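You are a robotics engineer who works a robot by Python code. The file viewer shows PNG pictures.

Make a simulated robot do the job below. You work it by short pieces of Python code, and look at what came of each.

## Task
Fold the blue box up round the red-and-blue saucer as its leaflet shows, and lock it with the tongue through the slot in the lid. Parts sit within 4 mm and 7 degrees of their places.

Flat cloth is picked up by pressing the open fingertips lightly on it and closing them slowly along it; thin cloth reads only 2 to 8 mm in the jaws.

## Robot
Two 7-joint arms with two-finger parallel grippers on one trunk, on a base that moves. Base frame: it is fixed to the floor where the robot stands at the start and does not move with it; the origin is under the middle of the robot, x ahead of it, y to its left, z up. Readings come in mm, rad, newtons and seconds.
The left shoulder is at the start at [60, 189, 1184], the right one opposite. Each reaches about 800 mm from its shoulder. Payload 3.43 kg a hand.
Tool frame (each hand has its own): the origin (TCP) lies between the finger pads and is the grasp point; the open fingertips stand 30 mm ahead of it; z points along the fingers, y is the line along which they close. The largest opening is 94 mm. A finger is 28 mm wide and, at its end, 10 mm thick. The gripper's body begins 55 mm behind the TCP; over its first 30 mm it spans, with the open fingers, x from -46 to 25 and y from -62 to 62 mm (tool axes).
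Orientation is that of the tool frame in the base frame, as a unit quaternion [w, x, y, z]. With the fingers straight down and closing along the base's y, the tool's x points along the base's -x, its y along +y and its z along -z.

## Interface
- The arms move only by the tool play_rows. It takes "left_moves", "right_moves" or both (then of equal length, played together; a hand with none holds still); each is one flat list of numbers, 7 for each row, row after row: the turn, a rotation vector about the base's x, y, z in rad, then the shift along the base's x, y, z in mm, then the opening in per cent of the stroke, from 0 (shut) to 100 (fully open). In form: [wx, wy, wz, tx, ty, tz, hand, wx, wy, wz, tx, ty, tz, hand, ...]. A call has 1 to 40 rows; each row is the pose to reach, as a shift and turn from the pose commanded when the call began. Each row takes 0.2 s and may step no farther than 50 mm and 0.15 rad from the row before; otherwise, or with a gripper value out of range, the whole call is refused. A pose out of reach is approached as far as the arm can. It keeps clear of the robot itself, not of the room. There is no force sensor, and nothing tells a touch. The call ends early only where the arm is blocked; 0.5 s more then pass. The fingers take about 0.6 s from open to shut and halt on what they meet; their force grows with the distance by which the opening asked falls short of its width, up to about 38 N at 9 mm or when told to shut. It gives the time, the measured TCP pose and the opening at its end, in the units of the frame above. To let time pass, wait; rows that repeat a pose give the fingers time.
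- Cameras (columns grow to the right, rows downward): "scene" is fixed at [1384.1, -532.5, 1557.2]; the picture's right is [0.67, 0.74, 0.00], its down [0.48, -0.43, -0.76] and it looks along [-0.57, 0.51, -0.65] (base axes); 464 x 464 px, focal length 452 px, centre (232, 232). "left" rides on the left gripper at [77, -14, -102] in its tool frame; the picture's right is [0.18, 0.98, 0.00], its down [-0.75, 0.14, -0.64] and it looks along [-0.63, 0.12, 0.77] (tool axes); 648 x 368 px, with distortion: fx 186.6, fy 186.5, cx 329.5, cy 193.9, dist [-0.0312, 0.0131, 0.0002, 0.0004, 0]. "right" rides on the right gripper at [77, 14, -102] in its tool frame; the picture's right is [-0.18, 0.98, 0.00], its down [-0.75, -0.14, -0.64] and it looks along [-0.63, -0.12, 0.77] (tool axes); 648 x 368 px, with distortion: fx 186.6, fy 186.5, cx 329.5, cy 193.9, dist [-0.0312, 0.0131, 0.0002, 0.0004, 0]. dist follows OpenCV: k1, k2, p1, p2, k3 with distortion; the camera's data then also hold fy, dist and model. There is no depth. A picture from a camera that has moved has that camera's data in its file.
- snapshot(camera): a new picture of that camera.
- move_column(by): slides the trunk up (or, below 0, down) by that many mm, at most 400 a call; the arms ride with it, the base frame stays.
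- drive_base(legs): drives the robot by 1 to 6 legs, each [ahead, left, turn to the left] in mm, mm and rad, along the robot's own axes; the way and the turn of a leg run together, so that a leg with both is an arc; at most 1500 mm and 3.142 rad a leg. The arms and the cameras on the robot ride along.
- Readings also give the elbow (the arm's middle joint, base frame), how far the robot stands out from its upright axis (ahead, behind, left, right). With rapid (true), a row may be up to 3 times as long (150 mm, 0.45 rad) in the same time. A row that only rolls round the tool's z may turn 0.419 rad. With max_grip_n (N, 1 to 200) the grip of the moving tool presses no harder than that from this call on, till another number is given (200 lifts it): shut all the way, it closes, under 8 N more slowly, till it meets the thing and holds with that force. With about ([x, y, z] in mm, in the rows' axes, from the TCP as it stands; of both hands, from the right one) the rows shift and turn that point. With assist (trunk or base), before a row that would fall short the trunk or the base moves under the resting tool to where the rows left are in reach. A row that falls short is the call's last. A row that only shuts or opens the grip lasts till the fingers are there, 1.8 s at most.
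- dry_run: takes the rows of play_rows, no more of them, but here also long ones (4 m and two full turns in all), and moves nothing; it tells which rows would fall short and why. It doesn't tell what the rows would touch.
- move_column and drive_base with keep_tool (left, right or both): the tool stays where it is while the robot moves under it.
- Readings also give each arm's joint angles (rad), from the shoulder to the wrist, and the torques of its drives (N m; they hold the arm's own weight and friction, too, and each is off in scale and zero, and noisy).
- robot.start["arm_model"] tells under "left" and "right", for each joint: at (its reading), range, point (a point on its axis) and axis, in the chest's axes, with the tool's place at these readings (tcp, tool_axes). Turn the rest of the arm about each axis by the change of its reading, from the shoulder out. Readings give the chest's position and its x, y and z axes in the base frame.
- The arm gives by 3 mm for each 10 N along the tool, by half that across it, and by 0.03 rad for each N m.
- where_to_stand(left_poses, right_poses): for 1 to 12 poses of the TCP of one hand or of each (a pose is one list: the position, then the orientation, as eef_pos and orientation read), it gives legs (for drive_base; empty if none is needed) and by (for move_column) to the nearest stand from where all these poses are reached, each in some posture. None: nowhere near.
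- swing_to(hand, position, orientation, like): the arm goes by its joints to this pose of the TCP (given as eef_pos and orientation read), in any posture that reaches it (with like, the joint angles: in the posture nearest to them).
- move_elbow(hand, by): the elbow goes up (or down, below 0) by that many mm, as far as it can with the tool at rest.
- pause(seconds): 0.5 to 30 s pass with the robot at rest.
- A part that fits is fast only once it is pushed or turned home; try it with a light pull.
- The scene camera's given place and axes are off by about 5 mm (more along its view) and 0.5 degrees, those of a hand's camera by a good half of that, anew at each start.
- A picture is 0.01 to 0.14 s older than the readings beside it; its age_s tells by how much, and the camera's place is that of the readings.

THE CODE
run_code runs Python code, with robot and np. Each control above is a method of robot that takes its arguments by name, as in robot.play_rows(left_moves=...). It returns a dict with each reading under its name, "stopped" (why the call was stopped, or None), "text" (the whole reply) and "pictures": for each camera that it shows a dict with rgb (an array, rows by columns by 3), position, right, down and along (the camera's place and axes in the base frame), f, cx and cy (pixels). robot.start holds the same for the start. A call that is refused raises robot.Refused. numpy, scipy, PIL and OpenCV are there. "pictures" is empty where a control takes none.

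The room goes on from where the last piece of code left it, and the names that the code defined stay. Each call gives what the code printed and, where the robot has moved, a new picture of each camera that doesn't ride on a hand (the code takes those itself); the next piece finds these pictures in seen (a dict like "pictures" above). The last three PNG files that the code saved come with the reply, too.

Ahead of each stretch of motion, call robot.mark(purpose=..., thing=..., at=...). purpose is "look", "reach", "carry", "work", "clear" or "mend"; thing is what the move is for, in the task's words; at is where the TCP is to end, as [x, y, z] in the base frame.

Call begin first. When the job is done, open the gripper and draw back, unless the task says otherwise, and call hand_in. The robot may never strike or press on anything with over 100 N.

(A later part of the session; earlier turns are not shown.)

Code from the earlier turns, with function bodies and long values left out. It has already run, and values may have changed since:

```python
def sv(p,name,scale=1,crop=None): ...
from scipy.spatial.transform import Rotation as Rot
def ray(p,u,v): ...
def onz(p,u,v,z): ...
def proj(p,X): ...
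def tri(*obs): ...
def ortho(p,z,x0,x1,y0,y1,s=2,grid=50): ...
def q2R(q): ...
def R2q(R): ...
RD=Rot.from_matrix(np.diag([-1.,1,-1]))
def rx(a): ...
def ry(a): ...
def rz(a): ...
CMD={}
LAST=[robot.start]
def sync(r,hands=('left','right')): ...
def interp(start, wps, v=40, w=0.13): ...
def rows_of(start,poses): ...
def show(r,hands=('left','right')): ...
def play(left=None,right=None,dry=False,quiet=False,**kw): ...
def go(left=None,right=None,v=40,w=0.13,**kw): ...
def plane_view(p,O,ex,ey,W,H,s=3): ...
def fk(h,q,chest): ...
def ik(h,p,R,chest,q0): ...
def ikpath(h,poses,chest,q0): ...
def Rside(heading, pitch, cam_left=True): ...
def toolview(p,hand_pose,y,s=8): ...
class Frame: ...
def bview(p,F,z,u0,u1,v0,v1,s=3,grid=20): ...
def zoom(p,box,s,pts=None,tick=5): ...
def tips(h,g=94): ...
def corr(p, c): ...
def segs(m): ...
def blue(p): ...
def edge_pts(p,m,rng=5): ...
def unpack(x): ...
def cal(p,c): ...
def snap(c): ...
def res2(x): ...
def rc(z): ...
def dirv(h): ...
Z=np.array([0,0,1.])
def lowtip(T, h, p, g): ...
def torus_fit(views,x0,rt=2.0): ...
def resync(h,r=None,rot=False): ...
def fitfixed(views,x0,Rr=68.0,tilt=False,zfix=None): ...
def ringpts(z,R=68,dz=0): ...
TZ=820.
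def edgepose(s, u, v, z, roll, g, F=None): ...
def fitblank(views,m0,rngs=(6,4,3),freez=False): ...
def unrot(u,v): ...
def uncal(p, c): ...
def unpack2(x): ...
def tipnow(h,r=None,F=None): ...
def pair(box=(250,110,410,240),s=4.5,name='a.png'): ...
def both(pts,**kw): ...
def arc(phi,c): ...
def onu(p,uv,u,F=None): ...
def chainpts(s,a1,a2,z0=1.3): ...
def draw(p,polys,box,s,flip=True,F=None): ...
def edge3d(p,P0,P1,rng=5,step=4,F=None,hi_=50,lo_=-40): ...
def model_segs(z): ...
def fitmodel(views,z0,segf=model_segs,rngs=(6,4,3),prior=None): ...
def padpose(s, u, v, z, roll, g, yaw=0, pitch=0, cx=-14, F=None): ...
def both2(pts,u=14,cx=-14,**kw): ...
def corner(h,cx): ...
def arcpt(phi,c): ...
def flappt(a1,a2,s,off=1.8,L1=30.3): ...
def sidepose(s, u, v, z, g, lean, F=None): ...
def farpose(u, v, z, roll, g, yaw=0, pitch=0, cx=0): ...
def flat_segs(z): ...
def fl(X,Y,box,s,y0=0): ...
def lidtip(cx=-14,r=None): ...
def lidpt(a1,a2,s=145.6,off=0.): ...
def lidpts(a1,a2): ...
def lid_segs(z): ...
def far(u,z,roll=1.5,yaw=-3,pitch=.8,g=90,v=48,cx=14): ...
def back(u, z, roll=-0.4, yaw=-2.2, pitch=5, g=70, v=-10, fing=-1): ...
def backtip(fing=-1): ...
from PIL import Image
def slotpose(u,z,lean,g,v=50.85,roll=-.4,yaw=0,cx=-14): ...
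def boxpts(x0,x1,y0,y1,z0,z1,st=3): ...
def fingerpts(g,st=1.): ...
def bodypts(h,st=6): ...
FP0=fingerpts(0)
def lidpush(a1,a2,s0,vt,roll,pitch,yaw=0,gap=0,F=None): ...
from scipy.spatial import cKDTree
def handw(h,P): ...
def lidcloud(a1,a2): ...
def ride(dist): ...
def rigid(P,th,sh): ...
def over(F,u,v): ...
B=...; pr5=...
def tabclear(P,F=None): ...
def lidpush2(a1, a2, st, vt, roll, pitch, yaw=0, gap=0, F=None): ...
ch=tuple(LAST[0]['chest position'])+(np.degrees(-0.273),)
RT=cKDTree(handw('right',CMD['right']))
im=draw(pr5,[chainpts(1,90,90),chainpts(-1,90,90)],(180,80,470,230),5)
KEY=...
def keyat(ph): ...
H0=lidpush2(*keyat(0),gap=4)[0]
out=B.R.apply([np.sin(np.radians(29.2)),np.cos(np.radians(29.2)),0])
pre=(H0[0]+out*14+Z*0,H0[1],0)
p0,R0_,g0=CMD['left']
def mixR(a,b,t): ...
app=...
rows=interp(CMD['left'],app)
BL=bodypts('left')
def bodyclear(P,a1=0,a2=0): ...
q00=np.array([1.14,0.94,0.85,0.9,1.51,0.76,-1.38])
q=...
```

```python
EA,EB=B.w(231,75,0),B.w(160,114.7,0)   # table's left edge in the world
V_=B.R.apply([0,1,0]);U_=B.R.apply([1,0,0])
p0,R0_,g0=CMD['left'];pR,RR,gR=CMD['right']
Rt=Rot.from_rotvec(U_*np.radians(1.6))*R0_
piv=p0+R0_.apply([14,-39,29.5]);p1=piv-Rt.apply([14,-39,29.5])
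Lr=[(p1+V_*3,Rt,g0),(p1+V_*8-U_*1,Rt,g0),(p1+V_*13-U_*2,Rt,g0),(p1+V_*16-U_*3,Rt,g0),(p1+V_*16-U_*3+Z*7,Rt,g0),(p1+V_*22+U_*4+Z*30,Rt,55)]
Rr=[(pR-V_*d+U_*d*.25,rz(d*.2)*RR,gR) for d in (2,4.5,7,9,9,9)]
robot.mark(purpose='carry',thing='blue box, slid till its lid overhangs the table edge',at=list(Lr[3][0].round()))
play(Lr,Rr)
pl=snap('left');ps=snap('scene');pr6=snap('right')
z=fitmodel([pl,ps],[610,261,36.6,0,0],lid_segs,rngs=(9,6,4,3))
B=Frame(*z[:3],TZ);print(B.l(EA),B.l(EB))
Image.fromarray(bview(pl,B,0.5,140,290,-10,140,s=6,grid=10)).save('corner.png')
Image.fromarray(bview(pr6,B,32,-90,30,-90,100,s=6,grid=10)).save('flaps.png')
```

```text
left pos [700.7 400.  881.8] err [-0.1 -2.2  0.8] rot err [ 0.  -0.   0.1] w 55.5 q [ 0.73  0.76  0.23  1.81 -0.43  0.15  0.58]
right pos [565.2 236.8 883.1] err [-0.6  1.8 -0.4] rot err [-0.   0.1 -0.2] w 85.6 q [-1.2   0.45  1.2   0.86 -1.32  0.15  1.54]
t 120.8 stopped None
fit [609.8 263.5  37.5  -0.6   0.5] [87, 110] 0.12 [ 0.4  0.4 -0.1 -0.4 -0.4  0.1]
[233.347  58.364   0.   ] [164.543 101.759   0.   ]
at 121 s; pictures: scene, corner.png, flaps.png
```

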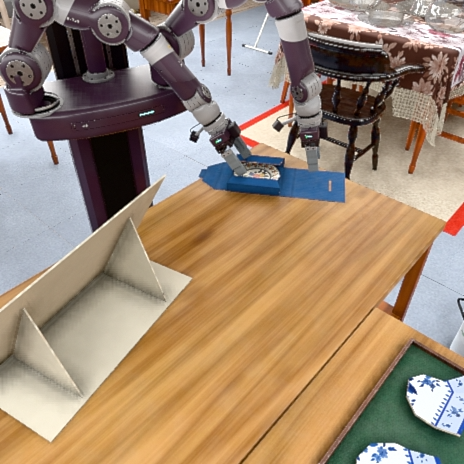

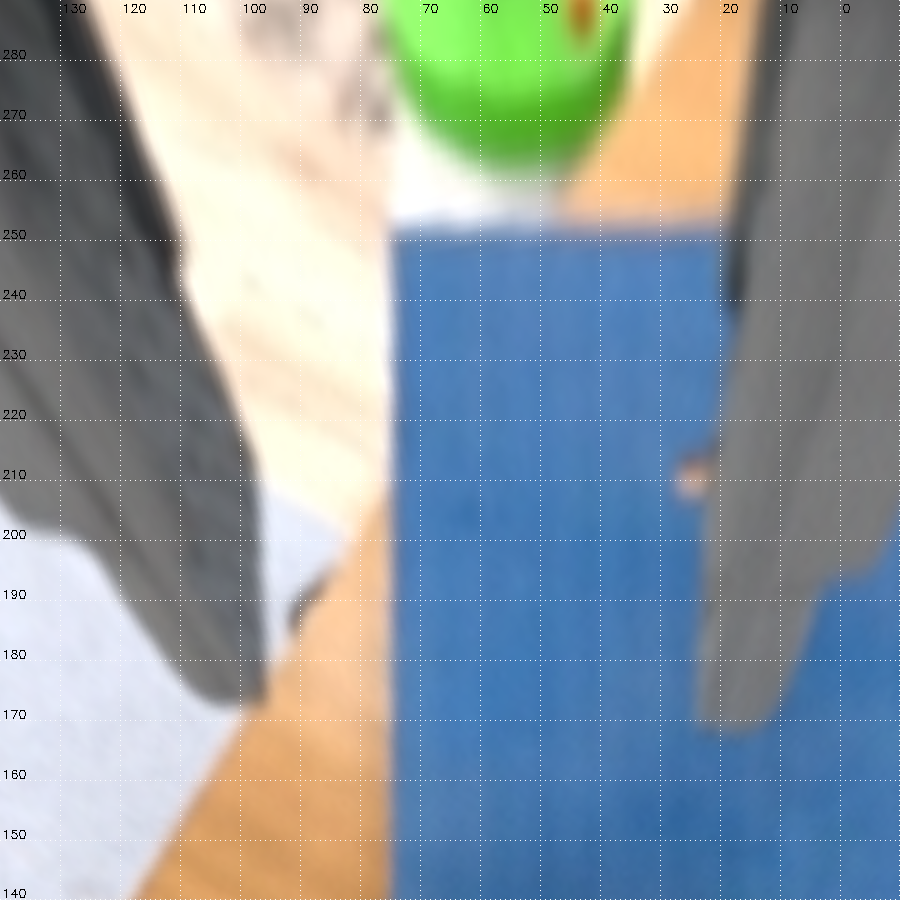

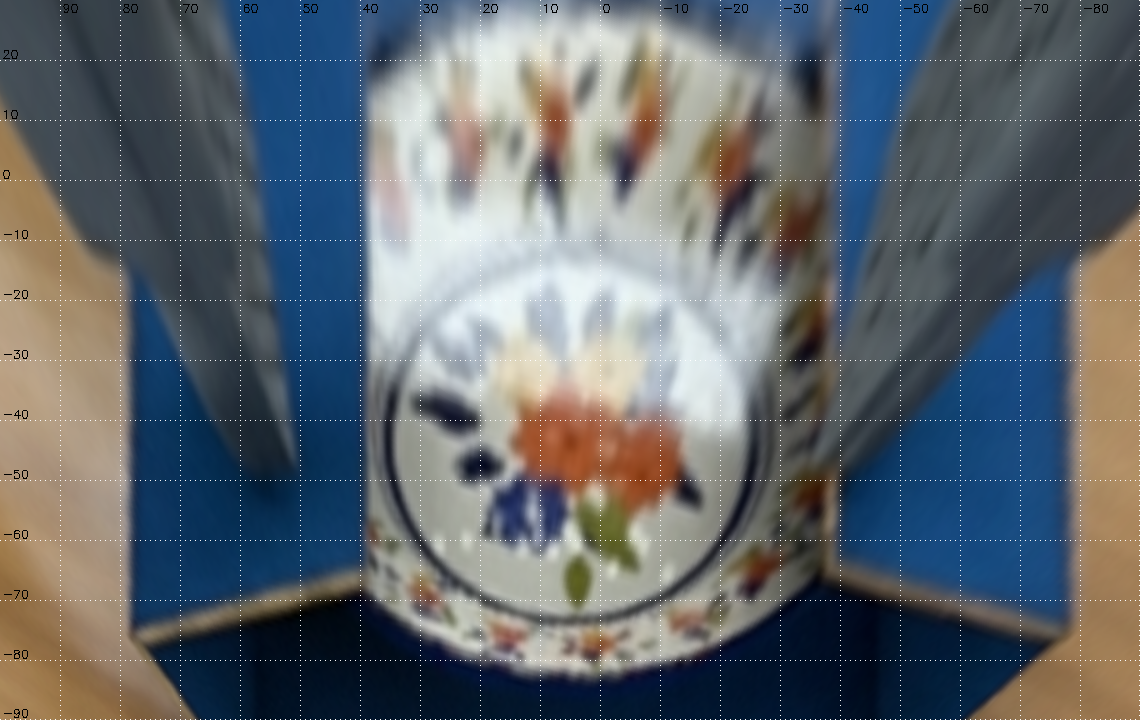

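```python
def tabsd(X): 
    sd=(X[:,1]-(75-.64*(X[:,0]-209)))*np.cos(np.radians(32.6))
    return np.where((sd>0)&(X[:,2]>0),np.hypot(sd,X[:,2]),np.maximum(sd,X[:,2]))
def tabclear(P): return tabsd(B.l(P[0]+P[1].apply(np.vstack([fingerpts(P[2],1.5),BL])))).min()
RT=cKDTree(handw('right',CMD['right']))
KEY=np.array([ # a1,a2,st,vt,roll,pitch,yaw
 (0,0,146,71,46,27,0),(5,3,145,71,46,26,0),(10,6,138,70,46,24,0),(18,12,118,67,45,20,0),(30,20,98,63,44,15,0),
 (45,30,82,60,42,10,0),(60,40,73,57,40,8,0),(75,50,70,54,40,6,0),(85,55,68,53,40,5,0),(90,60,66,52,40,5,0),(90,90,60,52,40,5,0)],float)
q=q00
for ph in (0,4,8,12,16,23,30,40,50,62,75,88,100,112,125,140,150,180):
    k=keyat(ph);P,T,c,s=lidpush2(*k);q,e=ik('left',P[0],P[1],ch,q)
    print(ph,'tip',T.round(0),'c',c.round(0),'s',round(s),q.round(2),round(e,1),'table',round(tabclear(P),1),'hands',RT.query(handw('left',P))[0].min().round(),'body-lid',cKDTree(lidcloud(*k[:2])).query(P[0]+P[1].apply(BL))[0].min().round(),'lid-right',RT.query(lidcloud(*k[:2]))[0].min().round())
V_=B.R.apply([0,1,0]);U_=B.R.apply([1,0,0])
H0=lidpush2(*keyat(0),gap=4)[0]
pre=(H0[0]+V_*20,H0[1],0)
p0,R0_,g0=CMD['left']
app=[(pre[0]+Z*48-U_*14,mixR(R0_,H0[1],.75),12,30),(pre[0]+Z*14,H0[1],0,22),pre+(16,)]
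rows=interp(CMD['left'],app)
print(len(rows),[round(tabclear(P)) for P in rows],round(tabclear(H0),1))
d=play(rows+[H0]+[lidpush2(*keyat(ph))[0] for ph in (8,16,30,50,75,100,125)],dry=True)
```

```text
0 tip [254.  71. -23.] c [ 10. -14.   4.] s 125 [ 1.16  0.97  0.85  0.87  1.56  0.82 -1.4 ] 0.0 table 4.2 hands 132.0 body-lid 44.0 lid-right 139.0
4 tip [254.  71. -13.] c [ 13. -14.   2.] s 123 [ 1.16  0.94  0.85  0.89  1.54  0.82 -1.37] 0.0 table 4.7 hands 136.0 body-lid 47.0 lid-right 138.0
8 tip [255.  71.  -3.] c [ 14. -14.   2.] s 124 [ 1.16  0.91  0.84  0.91  1.52  0.82 -1.35] 0.0 table 5.0 hands 140.0 body-lid 49.0 lid-right 138.0
12 tip [252.  70.   6.] c [ 14. -14.   2.] s 123 [ 1.16  0.88  0.84  0.94  1.49  0.83 -1.32] 0.0 table 8.3 hands 142.0 body-lid 50.0 lid-right 137.0
16 tip [248.  70.  16.] c [ 14. -14.   2.] s 122 [ 1.16  0.85  0.83  0.97  1.45  0.83 -1.3 ] 0.0 table 12.4 hands 144.0 body-lid 52.0 lid-right 137.0
23 tip [238.  68.  28.] c [ 14. -14.   0.] s 116 [ 1.16  0.79  0.83  1.03  1.4   0.83 -1.26] 0.0 table 17.9 hands 143.0 body-lid 53.0 lid-right 135.0
30 tip [227.  67.  38.] c [ 14. -14.  -2.] s 111 [ 1.16  0.74  0.83  1.08  1.36  0.84 -1.23] 0.0 table 27.8 hands 138.0 body-lid 51.0 lid-right 134.0
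40 tip [213.  65.  54.] c [ 14. -14.  -4.] s 109 [ 1.16  0.68  0.82  1.14  1.29  0.85 -1.19] 0.0 table 44.0 hands 131.0 body-lid 42.0 lid-right 132.0
50 tip [196.  63.  67.] c [ 14. -14.  -6.] s 108 [ 1.16  0.61  0.82  1.21  1.23  0.86 -1.15] 0.0 table 57.9 hands 122.0 body-lid 34.0 lid-right 130.0
62 tip [176.  62.  84.] c [ 14. -14.  -8.] s 110 [ 1.16  0.53  0.82  1.29  1.17  0.86 -1.12] 0.0 table 74.5 hands 114.0 body-lid 28.0 lid-right 127.0
75 tip [149.  60.  95.] c [ 14. -14. -11.] s 113 [ 1.17  0.44  0.84  1.39  1.12  0.86 -1.1 ] 0.0 table 87.0 hands 104.0 body-lid 22.0 lid-right 124.0
88 tip [121.  58. 104.] c [ 14. -14. -14.] s 116 [ 1.17  0.34  0.87  1.49  1.12  0.83 -1.13] 0.0 table 95.4 hands 86.0 body-lid 19.0 lid-right 119.0
100 tip [ 95.  57. 104.] c [14. 10. 20.] s 75 [ 1.18  0.26  0.91  1.57  1.12  0.81 -1.16] 0.0 table 96.3 hands 69.0 body-lid 17.0 lid-right 110.0
112 tip [ 77.  56. 104.] c [14. 10. 29.] s 70 [ 1.18  0.22  0.93  1.62  1.12  0.8  -1.19] 0.0 table 96.3 hands 58.0 body-lid 22.0 lid-right 84.0
125 tip [ 57.  54. 100.] c [14. 10. 30.] s 72 [ 1.19  0.19  0.96  1.66  1.12  0.8  -1.23] 0.0 table 92.3 hands 46.0 body-lid 37.0 lid-right 48.0
140 tip [36. 53. 90.] c [14. 10. 30.] s 74 [ 1.2   0.17  1.01  1.69  1.14  0.78 -1.29] 0.0 table 82.2 hands 35.0 body-lid 53.0 lid-right 14.0
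150 tip [25. 52. 79.] c [14. 10. 30.] s 74 [ 1.21  0.16  1.05  1.7   1.17  0.76 -1.34] 0.0 table 72.1 hands 33.0 body-lid 60.0 lid-right 11.0
180 tip [15. 52. 42.] c [13. 10. 30.] s 73 [ 1.22  0.24  1.14  1.62  1.25  0.74 -1.46] 0.0 table 35.1 hands 25.0 body-lid 74.0 lid-right 0.0
9 [23, 17, 14, 14, 19, 24, 17, 21, 13] 4.2
every row is in reach
at 121 s; pictures: scene
```

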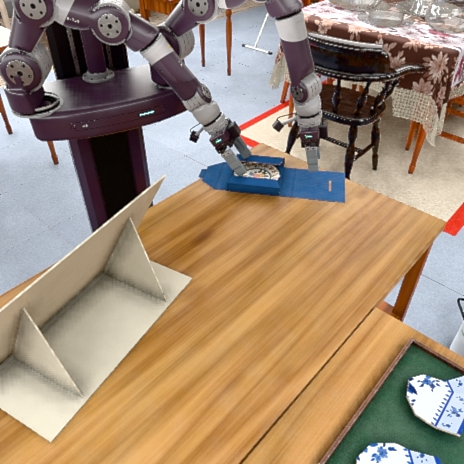

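```python
KEY=np.array([ # a1,a2,st,vt,roll,pitch,yaw
 (0,0,146,71,46,27,0),(5,3,144,71,46,26,0),(10,6,139,71,46,24,0),(18,12,128,70.5,45,20,0),(30,20,113,70,44,15,0),
 (45,30,93,68,42,10,0),(53,35,84,65.5,41,9,0),(60,40,78,61,40,8,0),(75,50,71,54,40,6,0),(85,55,68,53,40,5,0),(90,60,66,52,40,5,0),(90,90,60,52,40,5,0)],float)
for ph in (0,8,16,30,50,62,75,88,94,100,112,125):
    k=keyat(ph);P,T,c,s=lidpush2(*k);print(ph,'tip',T.round(0),'c',c.round(0),'s',round(s))
robot.mark(purpose='reach',thing='lid of the blue box',at=list(H0[0].round()))
play(rows)
pl=snap('left');ps=snap('scene')
edge=[(160,75+.64*49,0),(270,75-.64*61,0)]
im=draw(pl,[lidpts(0,0),edge],(200,60,460,240),5)
P=CMD['left'];r=LAST[0];Rm=q2R(r['left_orientation'])
Image.fromarray(im).save('hook.png')
Image.fromarray(zoom(ps,(270,120,400,220),9,proj(ps,np.array(r['left_eef_pos'])+Rm.apply([[14,-10,29.5],[-14,-10,29.5],[14,10,29.5],[-14,10,29.5],[14,-14,5],[-14,-14,5]])),0)).save('sc.png')
```

```text
0 tip [254.  71. -23.] c [ 10. -14.   4.] s 125
8 tip [254.  71.  -3.] c [ 14. -14.   2.] s 123
16 tip [249.  71.  17.] c [ 14. -14.   3.] s 123
30 tip [233.  70.  47.] c [ 14. -14.   4.] s 121
50 tip [201.  70.  83.] c [ 14. -14.   4.] s 119
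62 tip [177.  69.  98.] c [ 14. -14.   3.] s 117
75 tip [148.  68. 107.] c [ 14. -14.   2.] s 115
88 tip [119.  66. 110.] c [ 14. -14.  -2.] s 115
94 tip [105.  63. 110.] c [ 14. -13.  -4.] s 114
100 tip [ 94.  61. 109.] c [14.  9. 24.] s 77
112 tip [ 75.  58. 107.] c [14. 10. 29.] s 73
125 tip [ 57.  54. 101.] c [14. 10. 30.] s 73
left pos [733.3 493.8 811.4] err [-0.2 -3.1  0.2] rot err [-0.2 -0.1 -0.2] w 0.1 q [ 1.2   0.96  0.9   0.81  1.51  0.84 -1.37]
t 123.7 stopped None
at 124 s; pictures: scene, hook.png, sc.png
```

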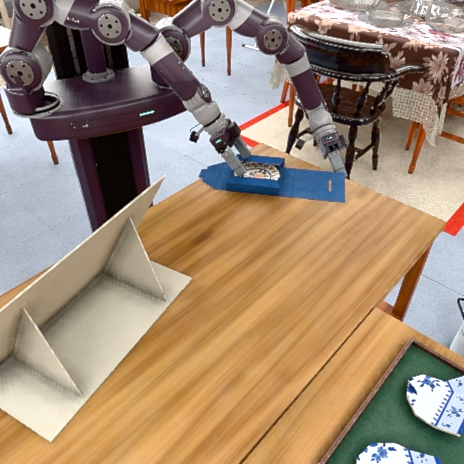

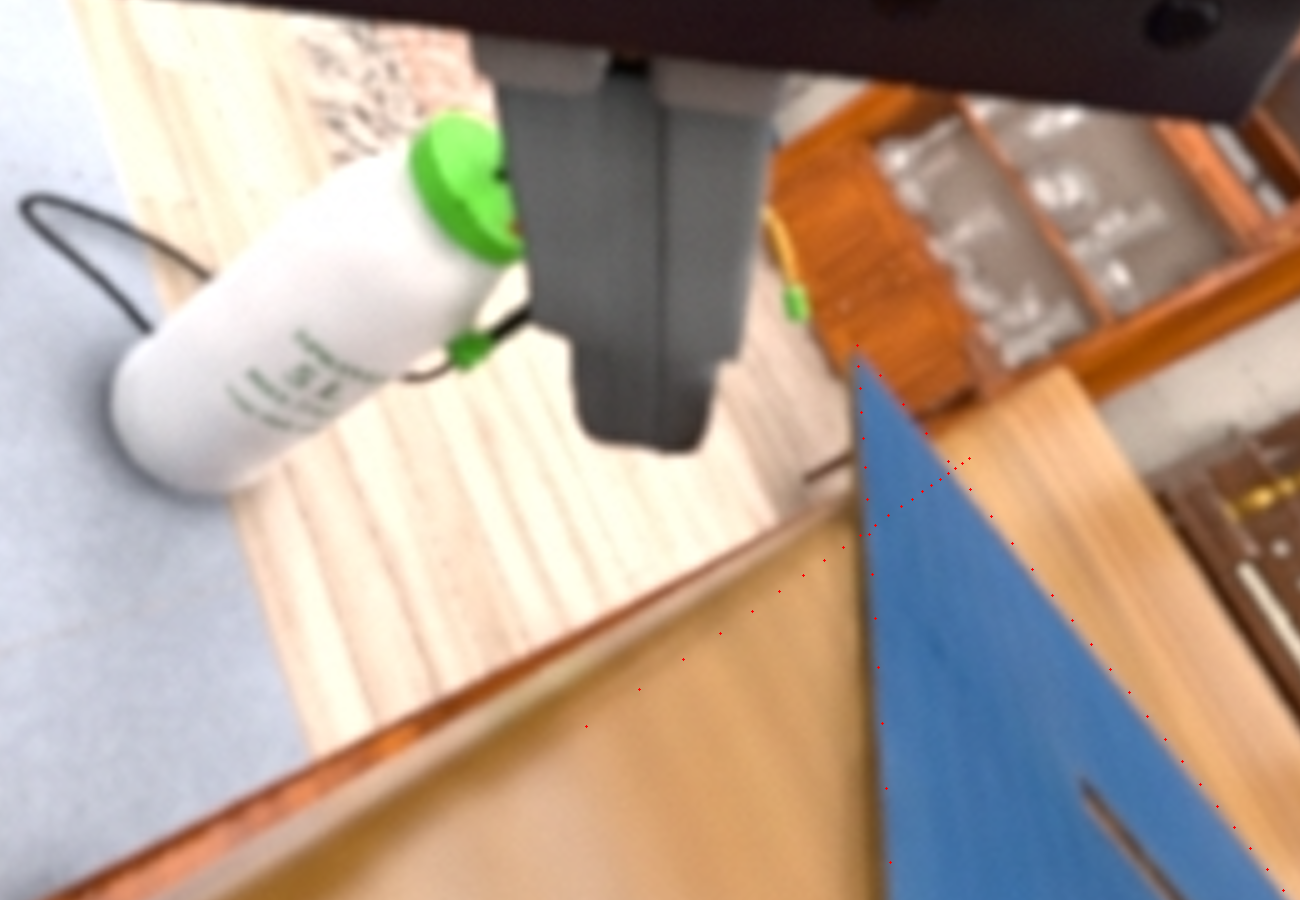

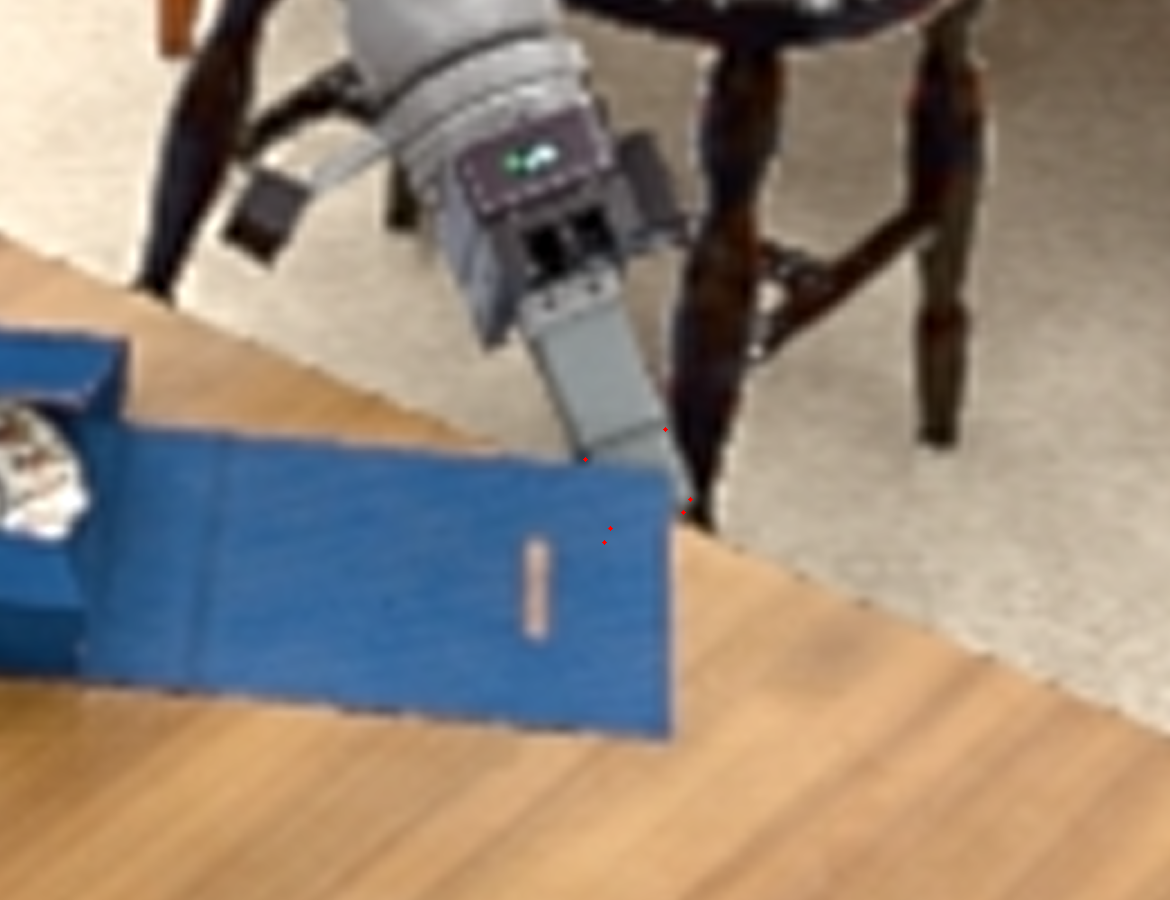

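```python
def off(P,du,dv,dz=0): return (P[0]+B.R.apply([du,dv,dz]),P[1],P[2])
H1=off(H0,3,4)
rows=[off(H0,2,12),H1]
for ph in (2,6,11,17,24,32,41,50):
    k=keyat(ph);w=max(0,1-ph/50);k[2]+=3*w;k[3]+=1.5+2.5*w
    rows.append(lidpush2(*k)[0])
robot.mark(purpose='work',thing='lid of the blue box',at=list(rows[-1][0].round()))
play(rows)
pl=snap('left');ps=snap('scene');pr7=snap('right')
z=fitmodel([pl,ps],[609.8,263.5,37.5,30,20],lid_segs,rngs=(9,6,4,3))
Image.fromarray(draw(ps,[lidpts(*z[3:5])],(180,80,400,230),6,flip=False)).save('sc.png')
Image.fromarray(np.vstack([pr7['rgb'][::-1,::-1],pl['rgb'][::-1,::-1]])).resize((1296,1472),Image.LANCZOS).save('cmp.png')
```

```text
left pos [704.7 450.7 928.6] err [0.9 0.1 1. ] rot err [ 0.3 -0.1  0.2] w 0.1 q [ 1.18  0.52  0.89  1.19  1.18  0.88 -1.1 ]
t 126.3 stopped None
fit [612.6 261.4  35.9  -4.1  63.1] [2, 36] 0.26 [ 0.  -0.3  0.1 -0.   0.3  0.3]
at 126 s; pictures: scene, sc.png, cmp.png
```

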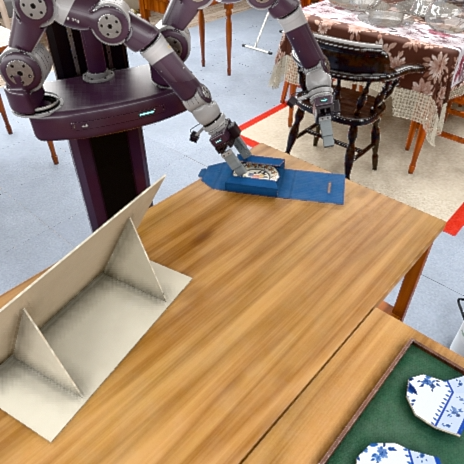

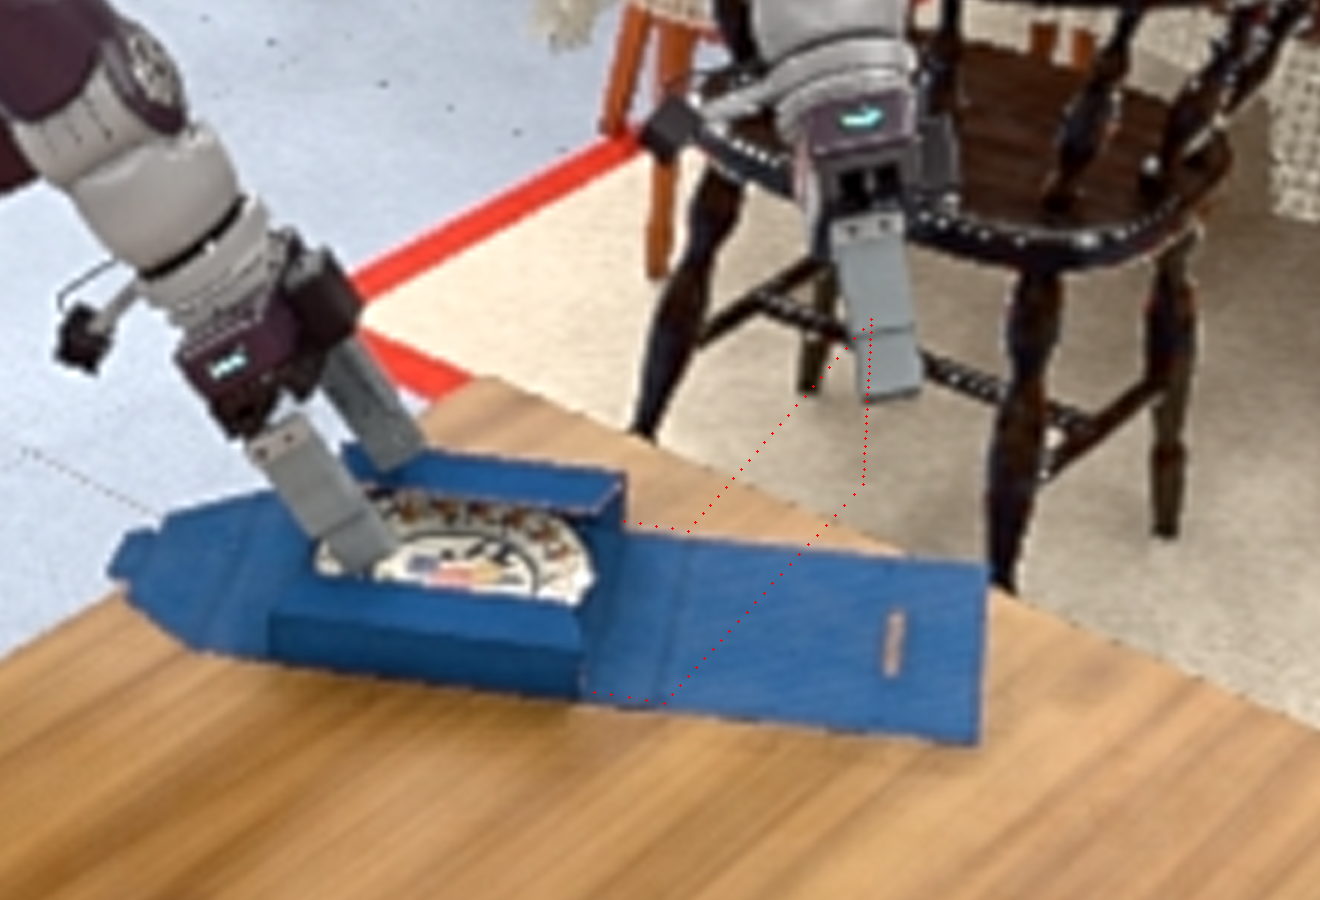

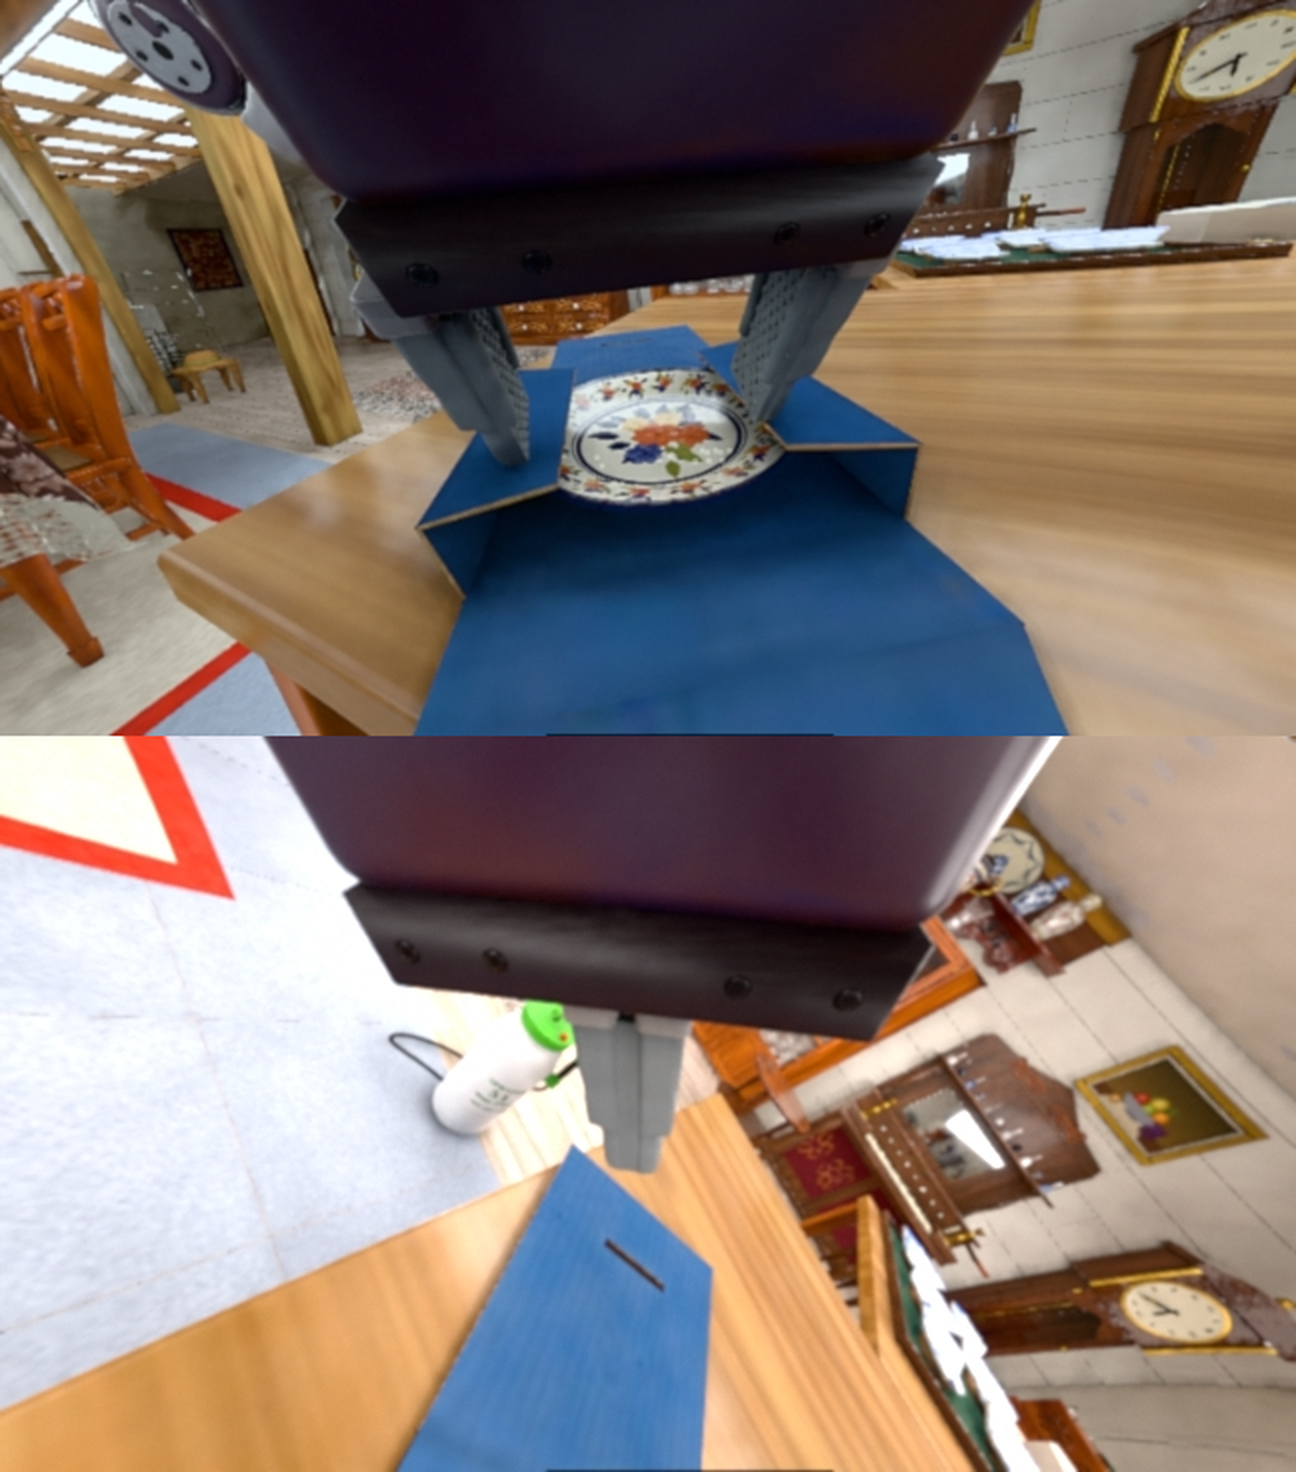

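```python
z=fitmodel([pl,ps,pr7],[611,261,35.6,0,0],lid_segs,rngs=(9,6,4,3))
z=fitmodel([pl,ps],z,lid_segs)
Bold=B;B=Frame(*z[:3],TZ);print('corner moved',B.l(Bold.w(253,75,0)).round(1),B.l(EA).round(1),B.l(EB).round(1))
Image.fromarray(bview(pl,B,0.5,120,290,-10,160,s=6,grid=10)).save('corner.png')
Image.fromarray(bview(pr7,B,32,-90,30,-90,100,s=6,grid=10)).save('flaps.png')
print('chair feet',[onz(ps,u,v,0).round() for u,v in ((287,152),(346,179),(315,145),(374,169))])
print(LAST[0]['text'])
```

```text
fit [610.9 258.3  35.2  -0.2   1.4] [93, 125, 91] 0.14 [ 1.3  0.2  0.1 -0.7 -0.8 -0.1 -0.1  0.3 -0.4]
fit [610.6 258.7  35.1   0.    1.2] [93, 125] 0.13 [ 1.   0.5  0.2 -1.  -0.5  0. ]
corner moved [251.9  89.6   0. ] [232.9  72.2   0. ] [162.4 112.7   0. ]
chair feet [array([-340., 1527.,    0.]), array([ 125., 1555.,    0.]), array([-274., 1739.,    0.]), array([ 176., 1779.,    0.])]
time: 126.3
left_eef_pos: [704.7, 450.7, 928.6]
left_orientation: [0.236, -0.342, 0.855, -0.311]
left_gripper_width: 0.1
left_joint angles: [1.182, 0.515, 0.89, 1.187, 1.185, 0.878, -1.103]
left_joint torques: [0.59, -17.07, -7.03, -3.48, 0.32, 1.22, 0.1]
left_elbow: [472.6, 387.5, 1284.1]
right_eef_pos: [565.5, 236.6, 882.7]
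right_orientation: [0.282, -0.309, 0.903, 0.097]
right_gripper_width: 85.6
right_joint angles: [-1.196, 0.445, 1.206, 0.86, -1.325, 0.154, 1.541]
right_joint torques: [0.3, -12.27, -8.91, -2.99, 0.0, 0.04, 0.04]
right_elbow: [359.1, 13.9, 1249.9]
left joints allow a turn about the tool's z of: [2.094, -4.189]
trunk travel left (down, up): [-726.0, 264.0]
robot x, y, heading: [216.9, 34.3, -0.273]
stands out: [391.0, 256.0, 628.0, 273.0]
chest position: [218.5, 35.4, 1155.2]
chest axes: [[0.9635, -0.2676, -0.0005], [0.2676, 0.9635, -0.0024], [0.0011, 0.0021, 1.0]]
at 126 s; pictures: corner.png, flaps.png
```

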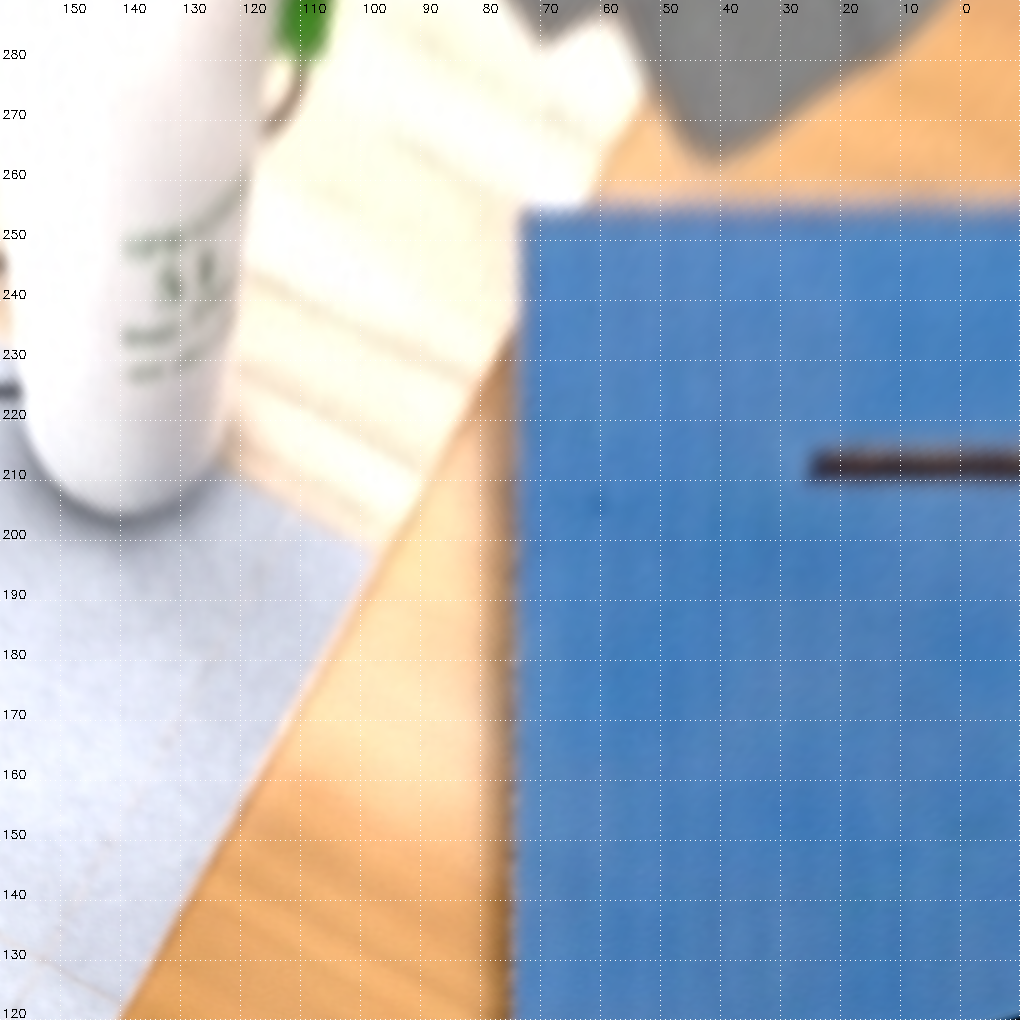

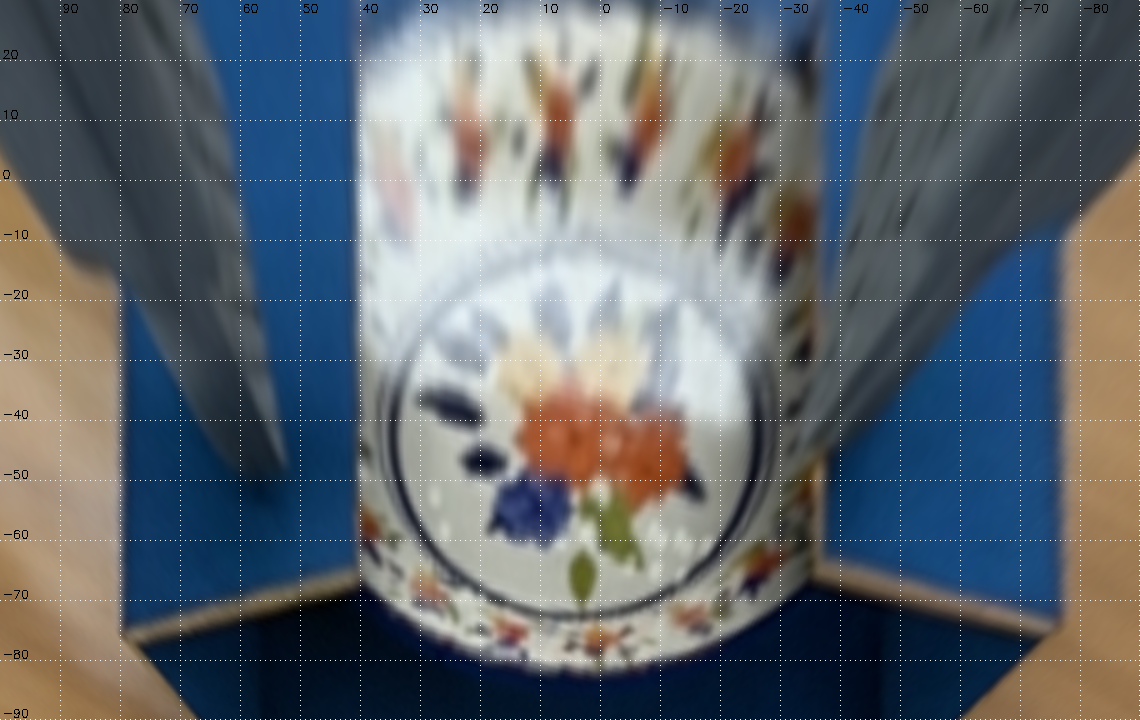

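```python
r=LAST[0];ch=tuple(r['chest position'])+(np.degrees(-0.273),);qn=np.array(r['left_joint angles'])
def press(u,v,z,pitch,g=30,roll=0):
    R=B.R*rx(-roll)*ry(-pitch)*RD
    return (B.w(u,v,z)-R.apply([14,0,29.5]),R,g)
for pit in (25,30,35,40):
    P=press(195,25,25,pit);q,e=ik('left',P[0],P[1],ch,np.array([0.8,0.7,0.3,1.8,-0.4,-0.3,0.6]));print(pit,q.round(2),round(e,1))
def padpush(a1,a2,st,vt,roll,pitch,g,gap=0,F=None,both=False):
    F=F or B;Rl=rx(-roll)*ry(-pitch)*RD
    ph=np.radians(a1+a2);n=np.array([np.sin(ph),0,-np.cos(ph)]);e=np.array([np.cos(ph),0,np.sin(ph)])
    FP=fingerpts(g,1.5)
    if not both: FP=FP[FP[:,1]>=g/2]
    ref=np.array([0,g/2,29.5]);X=Rl.apply(FP-ref);m=(X[:,1]+vt<=74.7)&(X@e+st<=145.6)
    d=np.where(m,X@n,1e9);k=d<d.min()+.2
    u,z=lidpt(a1,a2,st,1.3+gap-d.min());T=np.array([u,vt,z])
    return (F.w(T-Rl.apply(ref)),F.R*Rl,g),T,FP[k].mean(0),(X[k]@e).mean()+st
KEY=np.array([ # a1,a2,st,vt,roll,pitch,g
 (0,0,139,64,80,15,40),(5,3,138,64,80,14,40),(10,6,136,63,80,12,40),(18,12,134,62,80,8,40),(30,20,131,61,78,5,40),
 (45,30,128,60,72,3,40),(60,40,126,58,62,3,40),(66,44,122,56,56,3,32),(71,47,105,54,50,3,10),(76,50,84,53,46,3,0),(81,53,72,52,44,3,0),(85,55,68,52,42,3,0),(90,60,64,52,42,3,0),(90,90,58,52,42,3,0)],float)
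C=B.w(-45,5,0);o=rz(3.6).apply(B.w(0,0,0)-C)+C;F3=Frame(o[0],o[1],35.1+3.6,TZ)
q=np.array([1.12,1.2,0.1,1.2,-1.5,-1.5,1.8])
for ph in (0,8,16,30,50,62,75,88,100,110,118,126,134,140,150,180):
    k=keyat(ph);P,T,c,s=padpush(*k,F=F3,both=ph>112);q,e=ik('left',P[0],P[1],ch,q)
    print(ph,'tip',T.round(0),'c',c.round(0),'s',round(s),q.round(2),round(e,1),'hands',RT.query(handw('left',P))[0].min().round())
```

```text
25 [ 0.65  0.94  0.02  1.91  0.62 -0.18 -0.39] 0.0
30 [ 0.63  0.85  0.18  1.88  0.42 -0.31 -0.18] 0.0
35 [ 0.62  0.82  0.28  1.89  0.35 -0.46 -0.1 ] 0.0
40 [ 0.61  0.8   0.35  1.89  0.32 -0.6  -0.05] 0.0
0 tip [246.  64.  -2.] c [ 3. 20. 18.] s 133 [ 1.28  1.6   0.08  0.97 -1.71 -1.45  2.02] 0.0 hands 166.0
8 tip [245.  64.  18.] c [14. 20. 15.] s 121 [ 1.28  1.53  0.09  1.03 -1.73 -1.46  2.02] 0.0 hands 169.0
16 tip [240.  63.  37.] c [14. 20. 15.] s 120 [ 1.28  1.47  0.1   1.08 -1.76 -1.48  2.03] 0.0 hands 172.0
30 tip [228.  62.  69.] c [14. 20. 15.] s 121 [ 1.28  1.38  0.1   1.15 -1.82 -1.51  2.05] 0.0 hands 179.0
50 tip [199.  61. 108.] c [14. 20. 15.] s 123 [ 1.29  1.18  0.14  1.35 -1.89 -1.5   2.01] 0.0 hands 166.0
62 tip [176.  61. 128.] c [14. 20. 15.] s 126 [ 1.3   1.05  0.17  1.49 -1.93 -1.45  1.98] 0.0 hands 154.0
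75 tip [147.  60. 144.] c [14. 20. 14.] s 128 [ 1.3   0.92  0.2   1.63 -1.97 -1.39  1.94] 0.0 hands 143.0
88 tip [115.  59. 153.] c [14. 21. 14.] s 132 [ 1.31  0.77  0.23  1.8  -1.99 -1.29  1.89] 0.0 hands 126.0
100 tip [ 86.  58. 156.] c [14. 30. 27.] s 121 [ 1.31  0.65  0.26  1.93 -2.   -1.19  1.85] 0.0 hands 109.0
110 tip [ 63.  56. 152.] c [14. 26. 30.] s 119 [ 1.29  0.56  0.29  2.04 -2.   -1.07  1.82] 0.0 hands 89.0
118 tip [ 52.  54. 133.] c [14. 15. 30.] s 104 [ 1.27  0.55  0.33  2.07 -1.97 -0.94  1.76] 0.0 hands 69.0
126 tip [ 47.  53. 111.] c [14. 10. 30.] s 86 [ 1.25  0.57  0.36  2.06 -1.93 -0.85  1.71] 0.0 hands 54.0
134 tip [42. 52. 97.] c [14. 10. 30.] s 76 [ 1.23  0.58  0.39  2.07 -1.88 -0.8   1.66] 0.0 hands 45.0
140 tip [36. 52. 90.] c [14. 10. 30.] s 74 [ 1.22  0.57  0.41  2.08 -1.85 -0.75  1.63] 0.0 hands 38.0
150 tip [27. 52. 78.] c [14. 10. 30.] s 72 [ 1.23  0.58  0.45  2.08 -1.81 -0.74  1.56] 0.0 hands 36.0
180 tip [17. 52. 42.] c [12. 10. 30.] s 70 [ 1.24  0.66  0.53  2.02 -1.71 -0.72  1.42] 0.0 hands 24.0
at 126 s; pictures: none, as the robot has not moved
```

```python
P=press(195,25,22,35);qt,e=ik('left',P[0],P[1],ch,np.array([0.7,0.8,0.28,1.85,0.3,-0.45,-0.1]))
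for t in np.linspace(0,1,9):
    p_,R_,_=fk('left',qn+(qt-qn)*t,ch);X=B.l(p_+R_.apply(np.vstack([fingerpts(0,4),BL])));print(round(t,2),B.l(p_+R_.apply([0,0,29.5])).round(),'lowest',X[:,2].min().round(),'hands',RT.query(B.w(X))[0].min().round())
```

```text
0.0 [196.  83.  91.] lowest 81.0 hands 131.0
0.12 [182.  81.  58.] lowest 51.0 hands 116.0
0.25 [171.  83.  33.] lowest 28.0 hands 105.0
0.38 [166.  87.  17.] lowest 12.0 hands 97.0
0.5 [167.  89.   8.] lowest 3.0 hands 89.0
0.62 [174.  86.   5.] lowest 1.0 hands 84.0
0.75 [185.  76.   9.] lowest 4.0 hands 82.0
0.88 [197.  55.  18.] lowest 11.0 hands 81.0
1.0 [206.  25.  30.] lowest 22.0 hands 79.0
at 126 s; pictures: none, as the robot has not moved
```

```python
V_=B.R.apply([0,1,0]);U_=B.R.apply([1,0,0])
w1=press(188,35,45,22,g=20,roll=2);w2=press(195,25,10,35);w3=press(195,25,-1.8,35)
rowsA=interp(CMD['left'],[w1+(30,.14),w2+(20,.1),w3+(7,)])
rowsB=[off(w3,-.15*d,d) for d in (3,9,16,22)]+[off(w3,-3,22,8),off(w3,0,26,24)]
Hk=padpush(*keyat(0),gap=4,F=F3)[0]
pre=(Hk[0]+F3.R.apply([-3,28,0]),Hk[1],40)
mid=(F3.w(215,105,75),mixR(w3[1],Hk[1],.55),40)
rowsC=interp(rowsB[-1],[mid+(30,.14),(pre[0]+F3.R.apply([0,4,14]),Hk[1],40,30,.14),pre+(14,)])
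print(len(rowsA),len(rowsB),len(rowsC))
d=play(rowsA+rowsB+rowsC+[Hk,padpush(*keyat(30),F=F3)[0],padpush(*keyat(75),F=F3)[0]],dry=True)
def tabclearw(P):
    X=P[0]+P[1].apply(np.vstack([fingerpts(P[2],2),BL]));t=(EA-EB)/np.linalg.norm(EA-EB);nrm=np.array([-t[1],t[0],0])
    sd=(X-EA)@nrm-2.5;zz=X[:,2]-TZ
    return np.where((sd>0)&(zz>0),np.hypot(sd,zz),np.maximum(sd,zz)).min()
print([round(tabclearw(P)) for P in rowsA+rowsB+rowsC+[Hk]])
```

```text
11 6 13
every row is in reach
[70, 63, 57, 52, 48, 44, 33, 21, 10, 4, -2, -2, -2, -2, -2, 6, 22, 23, 23, 25, 29, 35, 41, 35, 31, 28, 26, 26, 24, 22, 0]
at 126 s; pictures: scene
```

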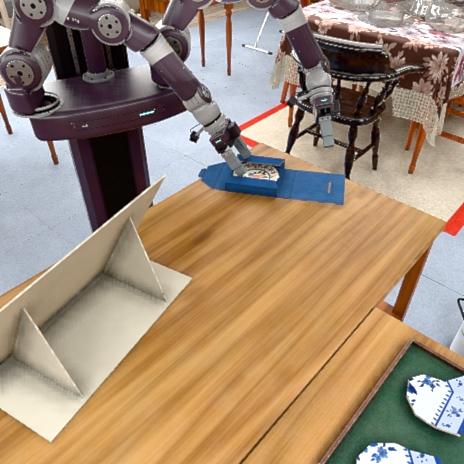

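```python
pR,RR,gR=CMD['right']
n=len(rowsA)
Rr=[(pR,RR,gR)]*(n-6)+[(pR-V_*d,RR,g) for d,g in ((0,94),(1,94),(3,94),(5,94),(7,94),(8,94))]+[(pR-V_*8,rz(a)*RR,94) for a in (.3,.8,1.4,2,2,2)]
robot.mark(purpose='mend',thing='lid of the blue box, drawn out over the table edge again',at=list(rowsB[3][0].round()))
play(rowsA+rowsB,Rr)
pl=snap('left');ps=snap('scene');pr8=snap('right')
z=fitmodel([pl,ps],[609,262,38.3,0,0],lid_segs,rngs=(9,6,4,3))
B=Frame(*z[:3],TZ);print(B.l(EA),B.l(EB))
Image.fromarray(bview(pl,B,0.5,140,290,-10,140,s=6,grid=10)).save('corner.png')
Image.fromarray(bview(pr8,B,32,-90,30,-90,100,s=6,grid=10)).save('flaps.png')
```

```text
left pos [735.9 408.5 875.1] err [-0.3 -1.1  0.7] rot err [ 0.2  0.  -0.1] w 30.2 q [ 0.69  0.5   0.84  1.52  0.34 -0.35 -0.16]
right pos [570.5 230.2 883. ] err [ 0.1  1.7 -0.5] rot err [ 0.4  0.  -0.3] w 93.4 q [-1.16  0.43  1.24  0.85 -1.35  0.11  1.52]
t 130.3 stopped None
fit [612.4 260.9  38.2  -0.6   0.5] [83, 114] 0.11 [ 0.2  0.4  0.9 -0.2 -0.4 -0.2]
[233.653  58.943   0.   ] [165.43  103.245   0.   ]
at 130 s; pictures: scene, corner.png, flaps.png
```

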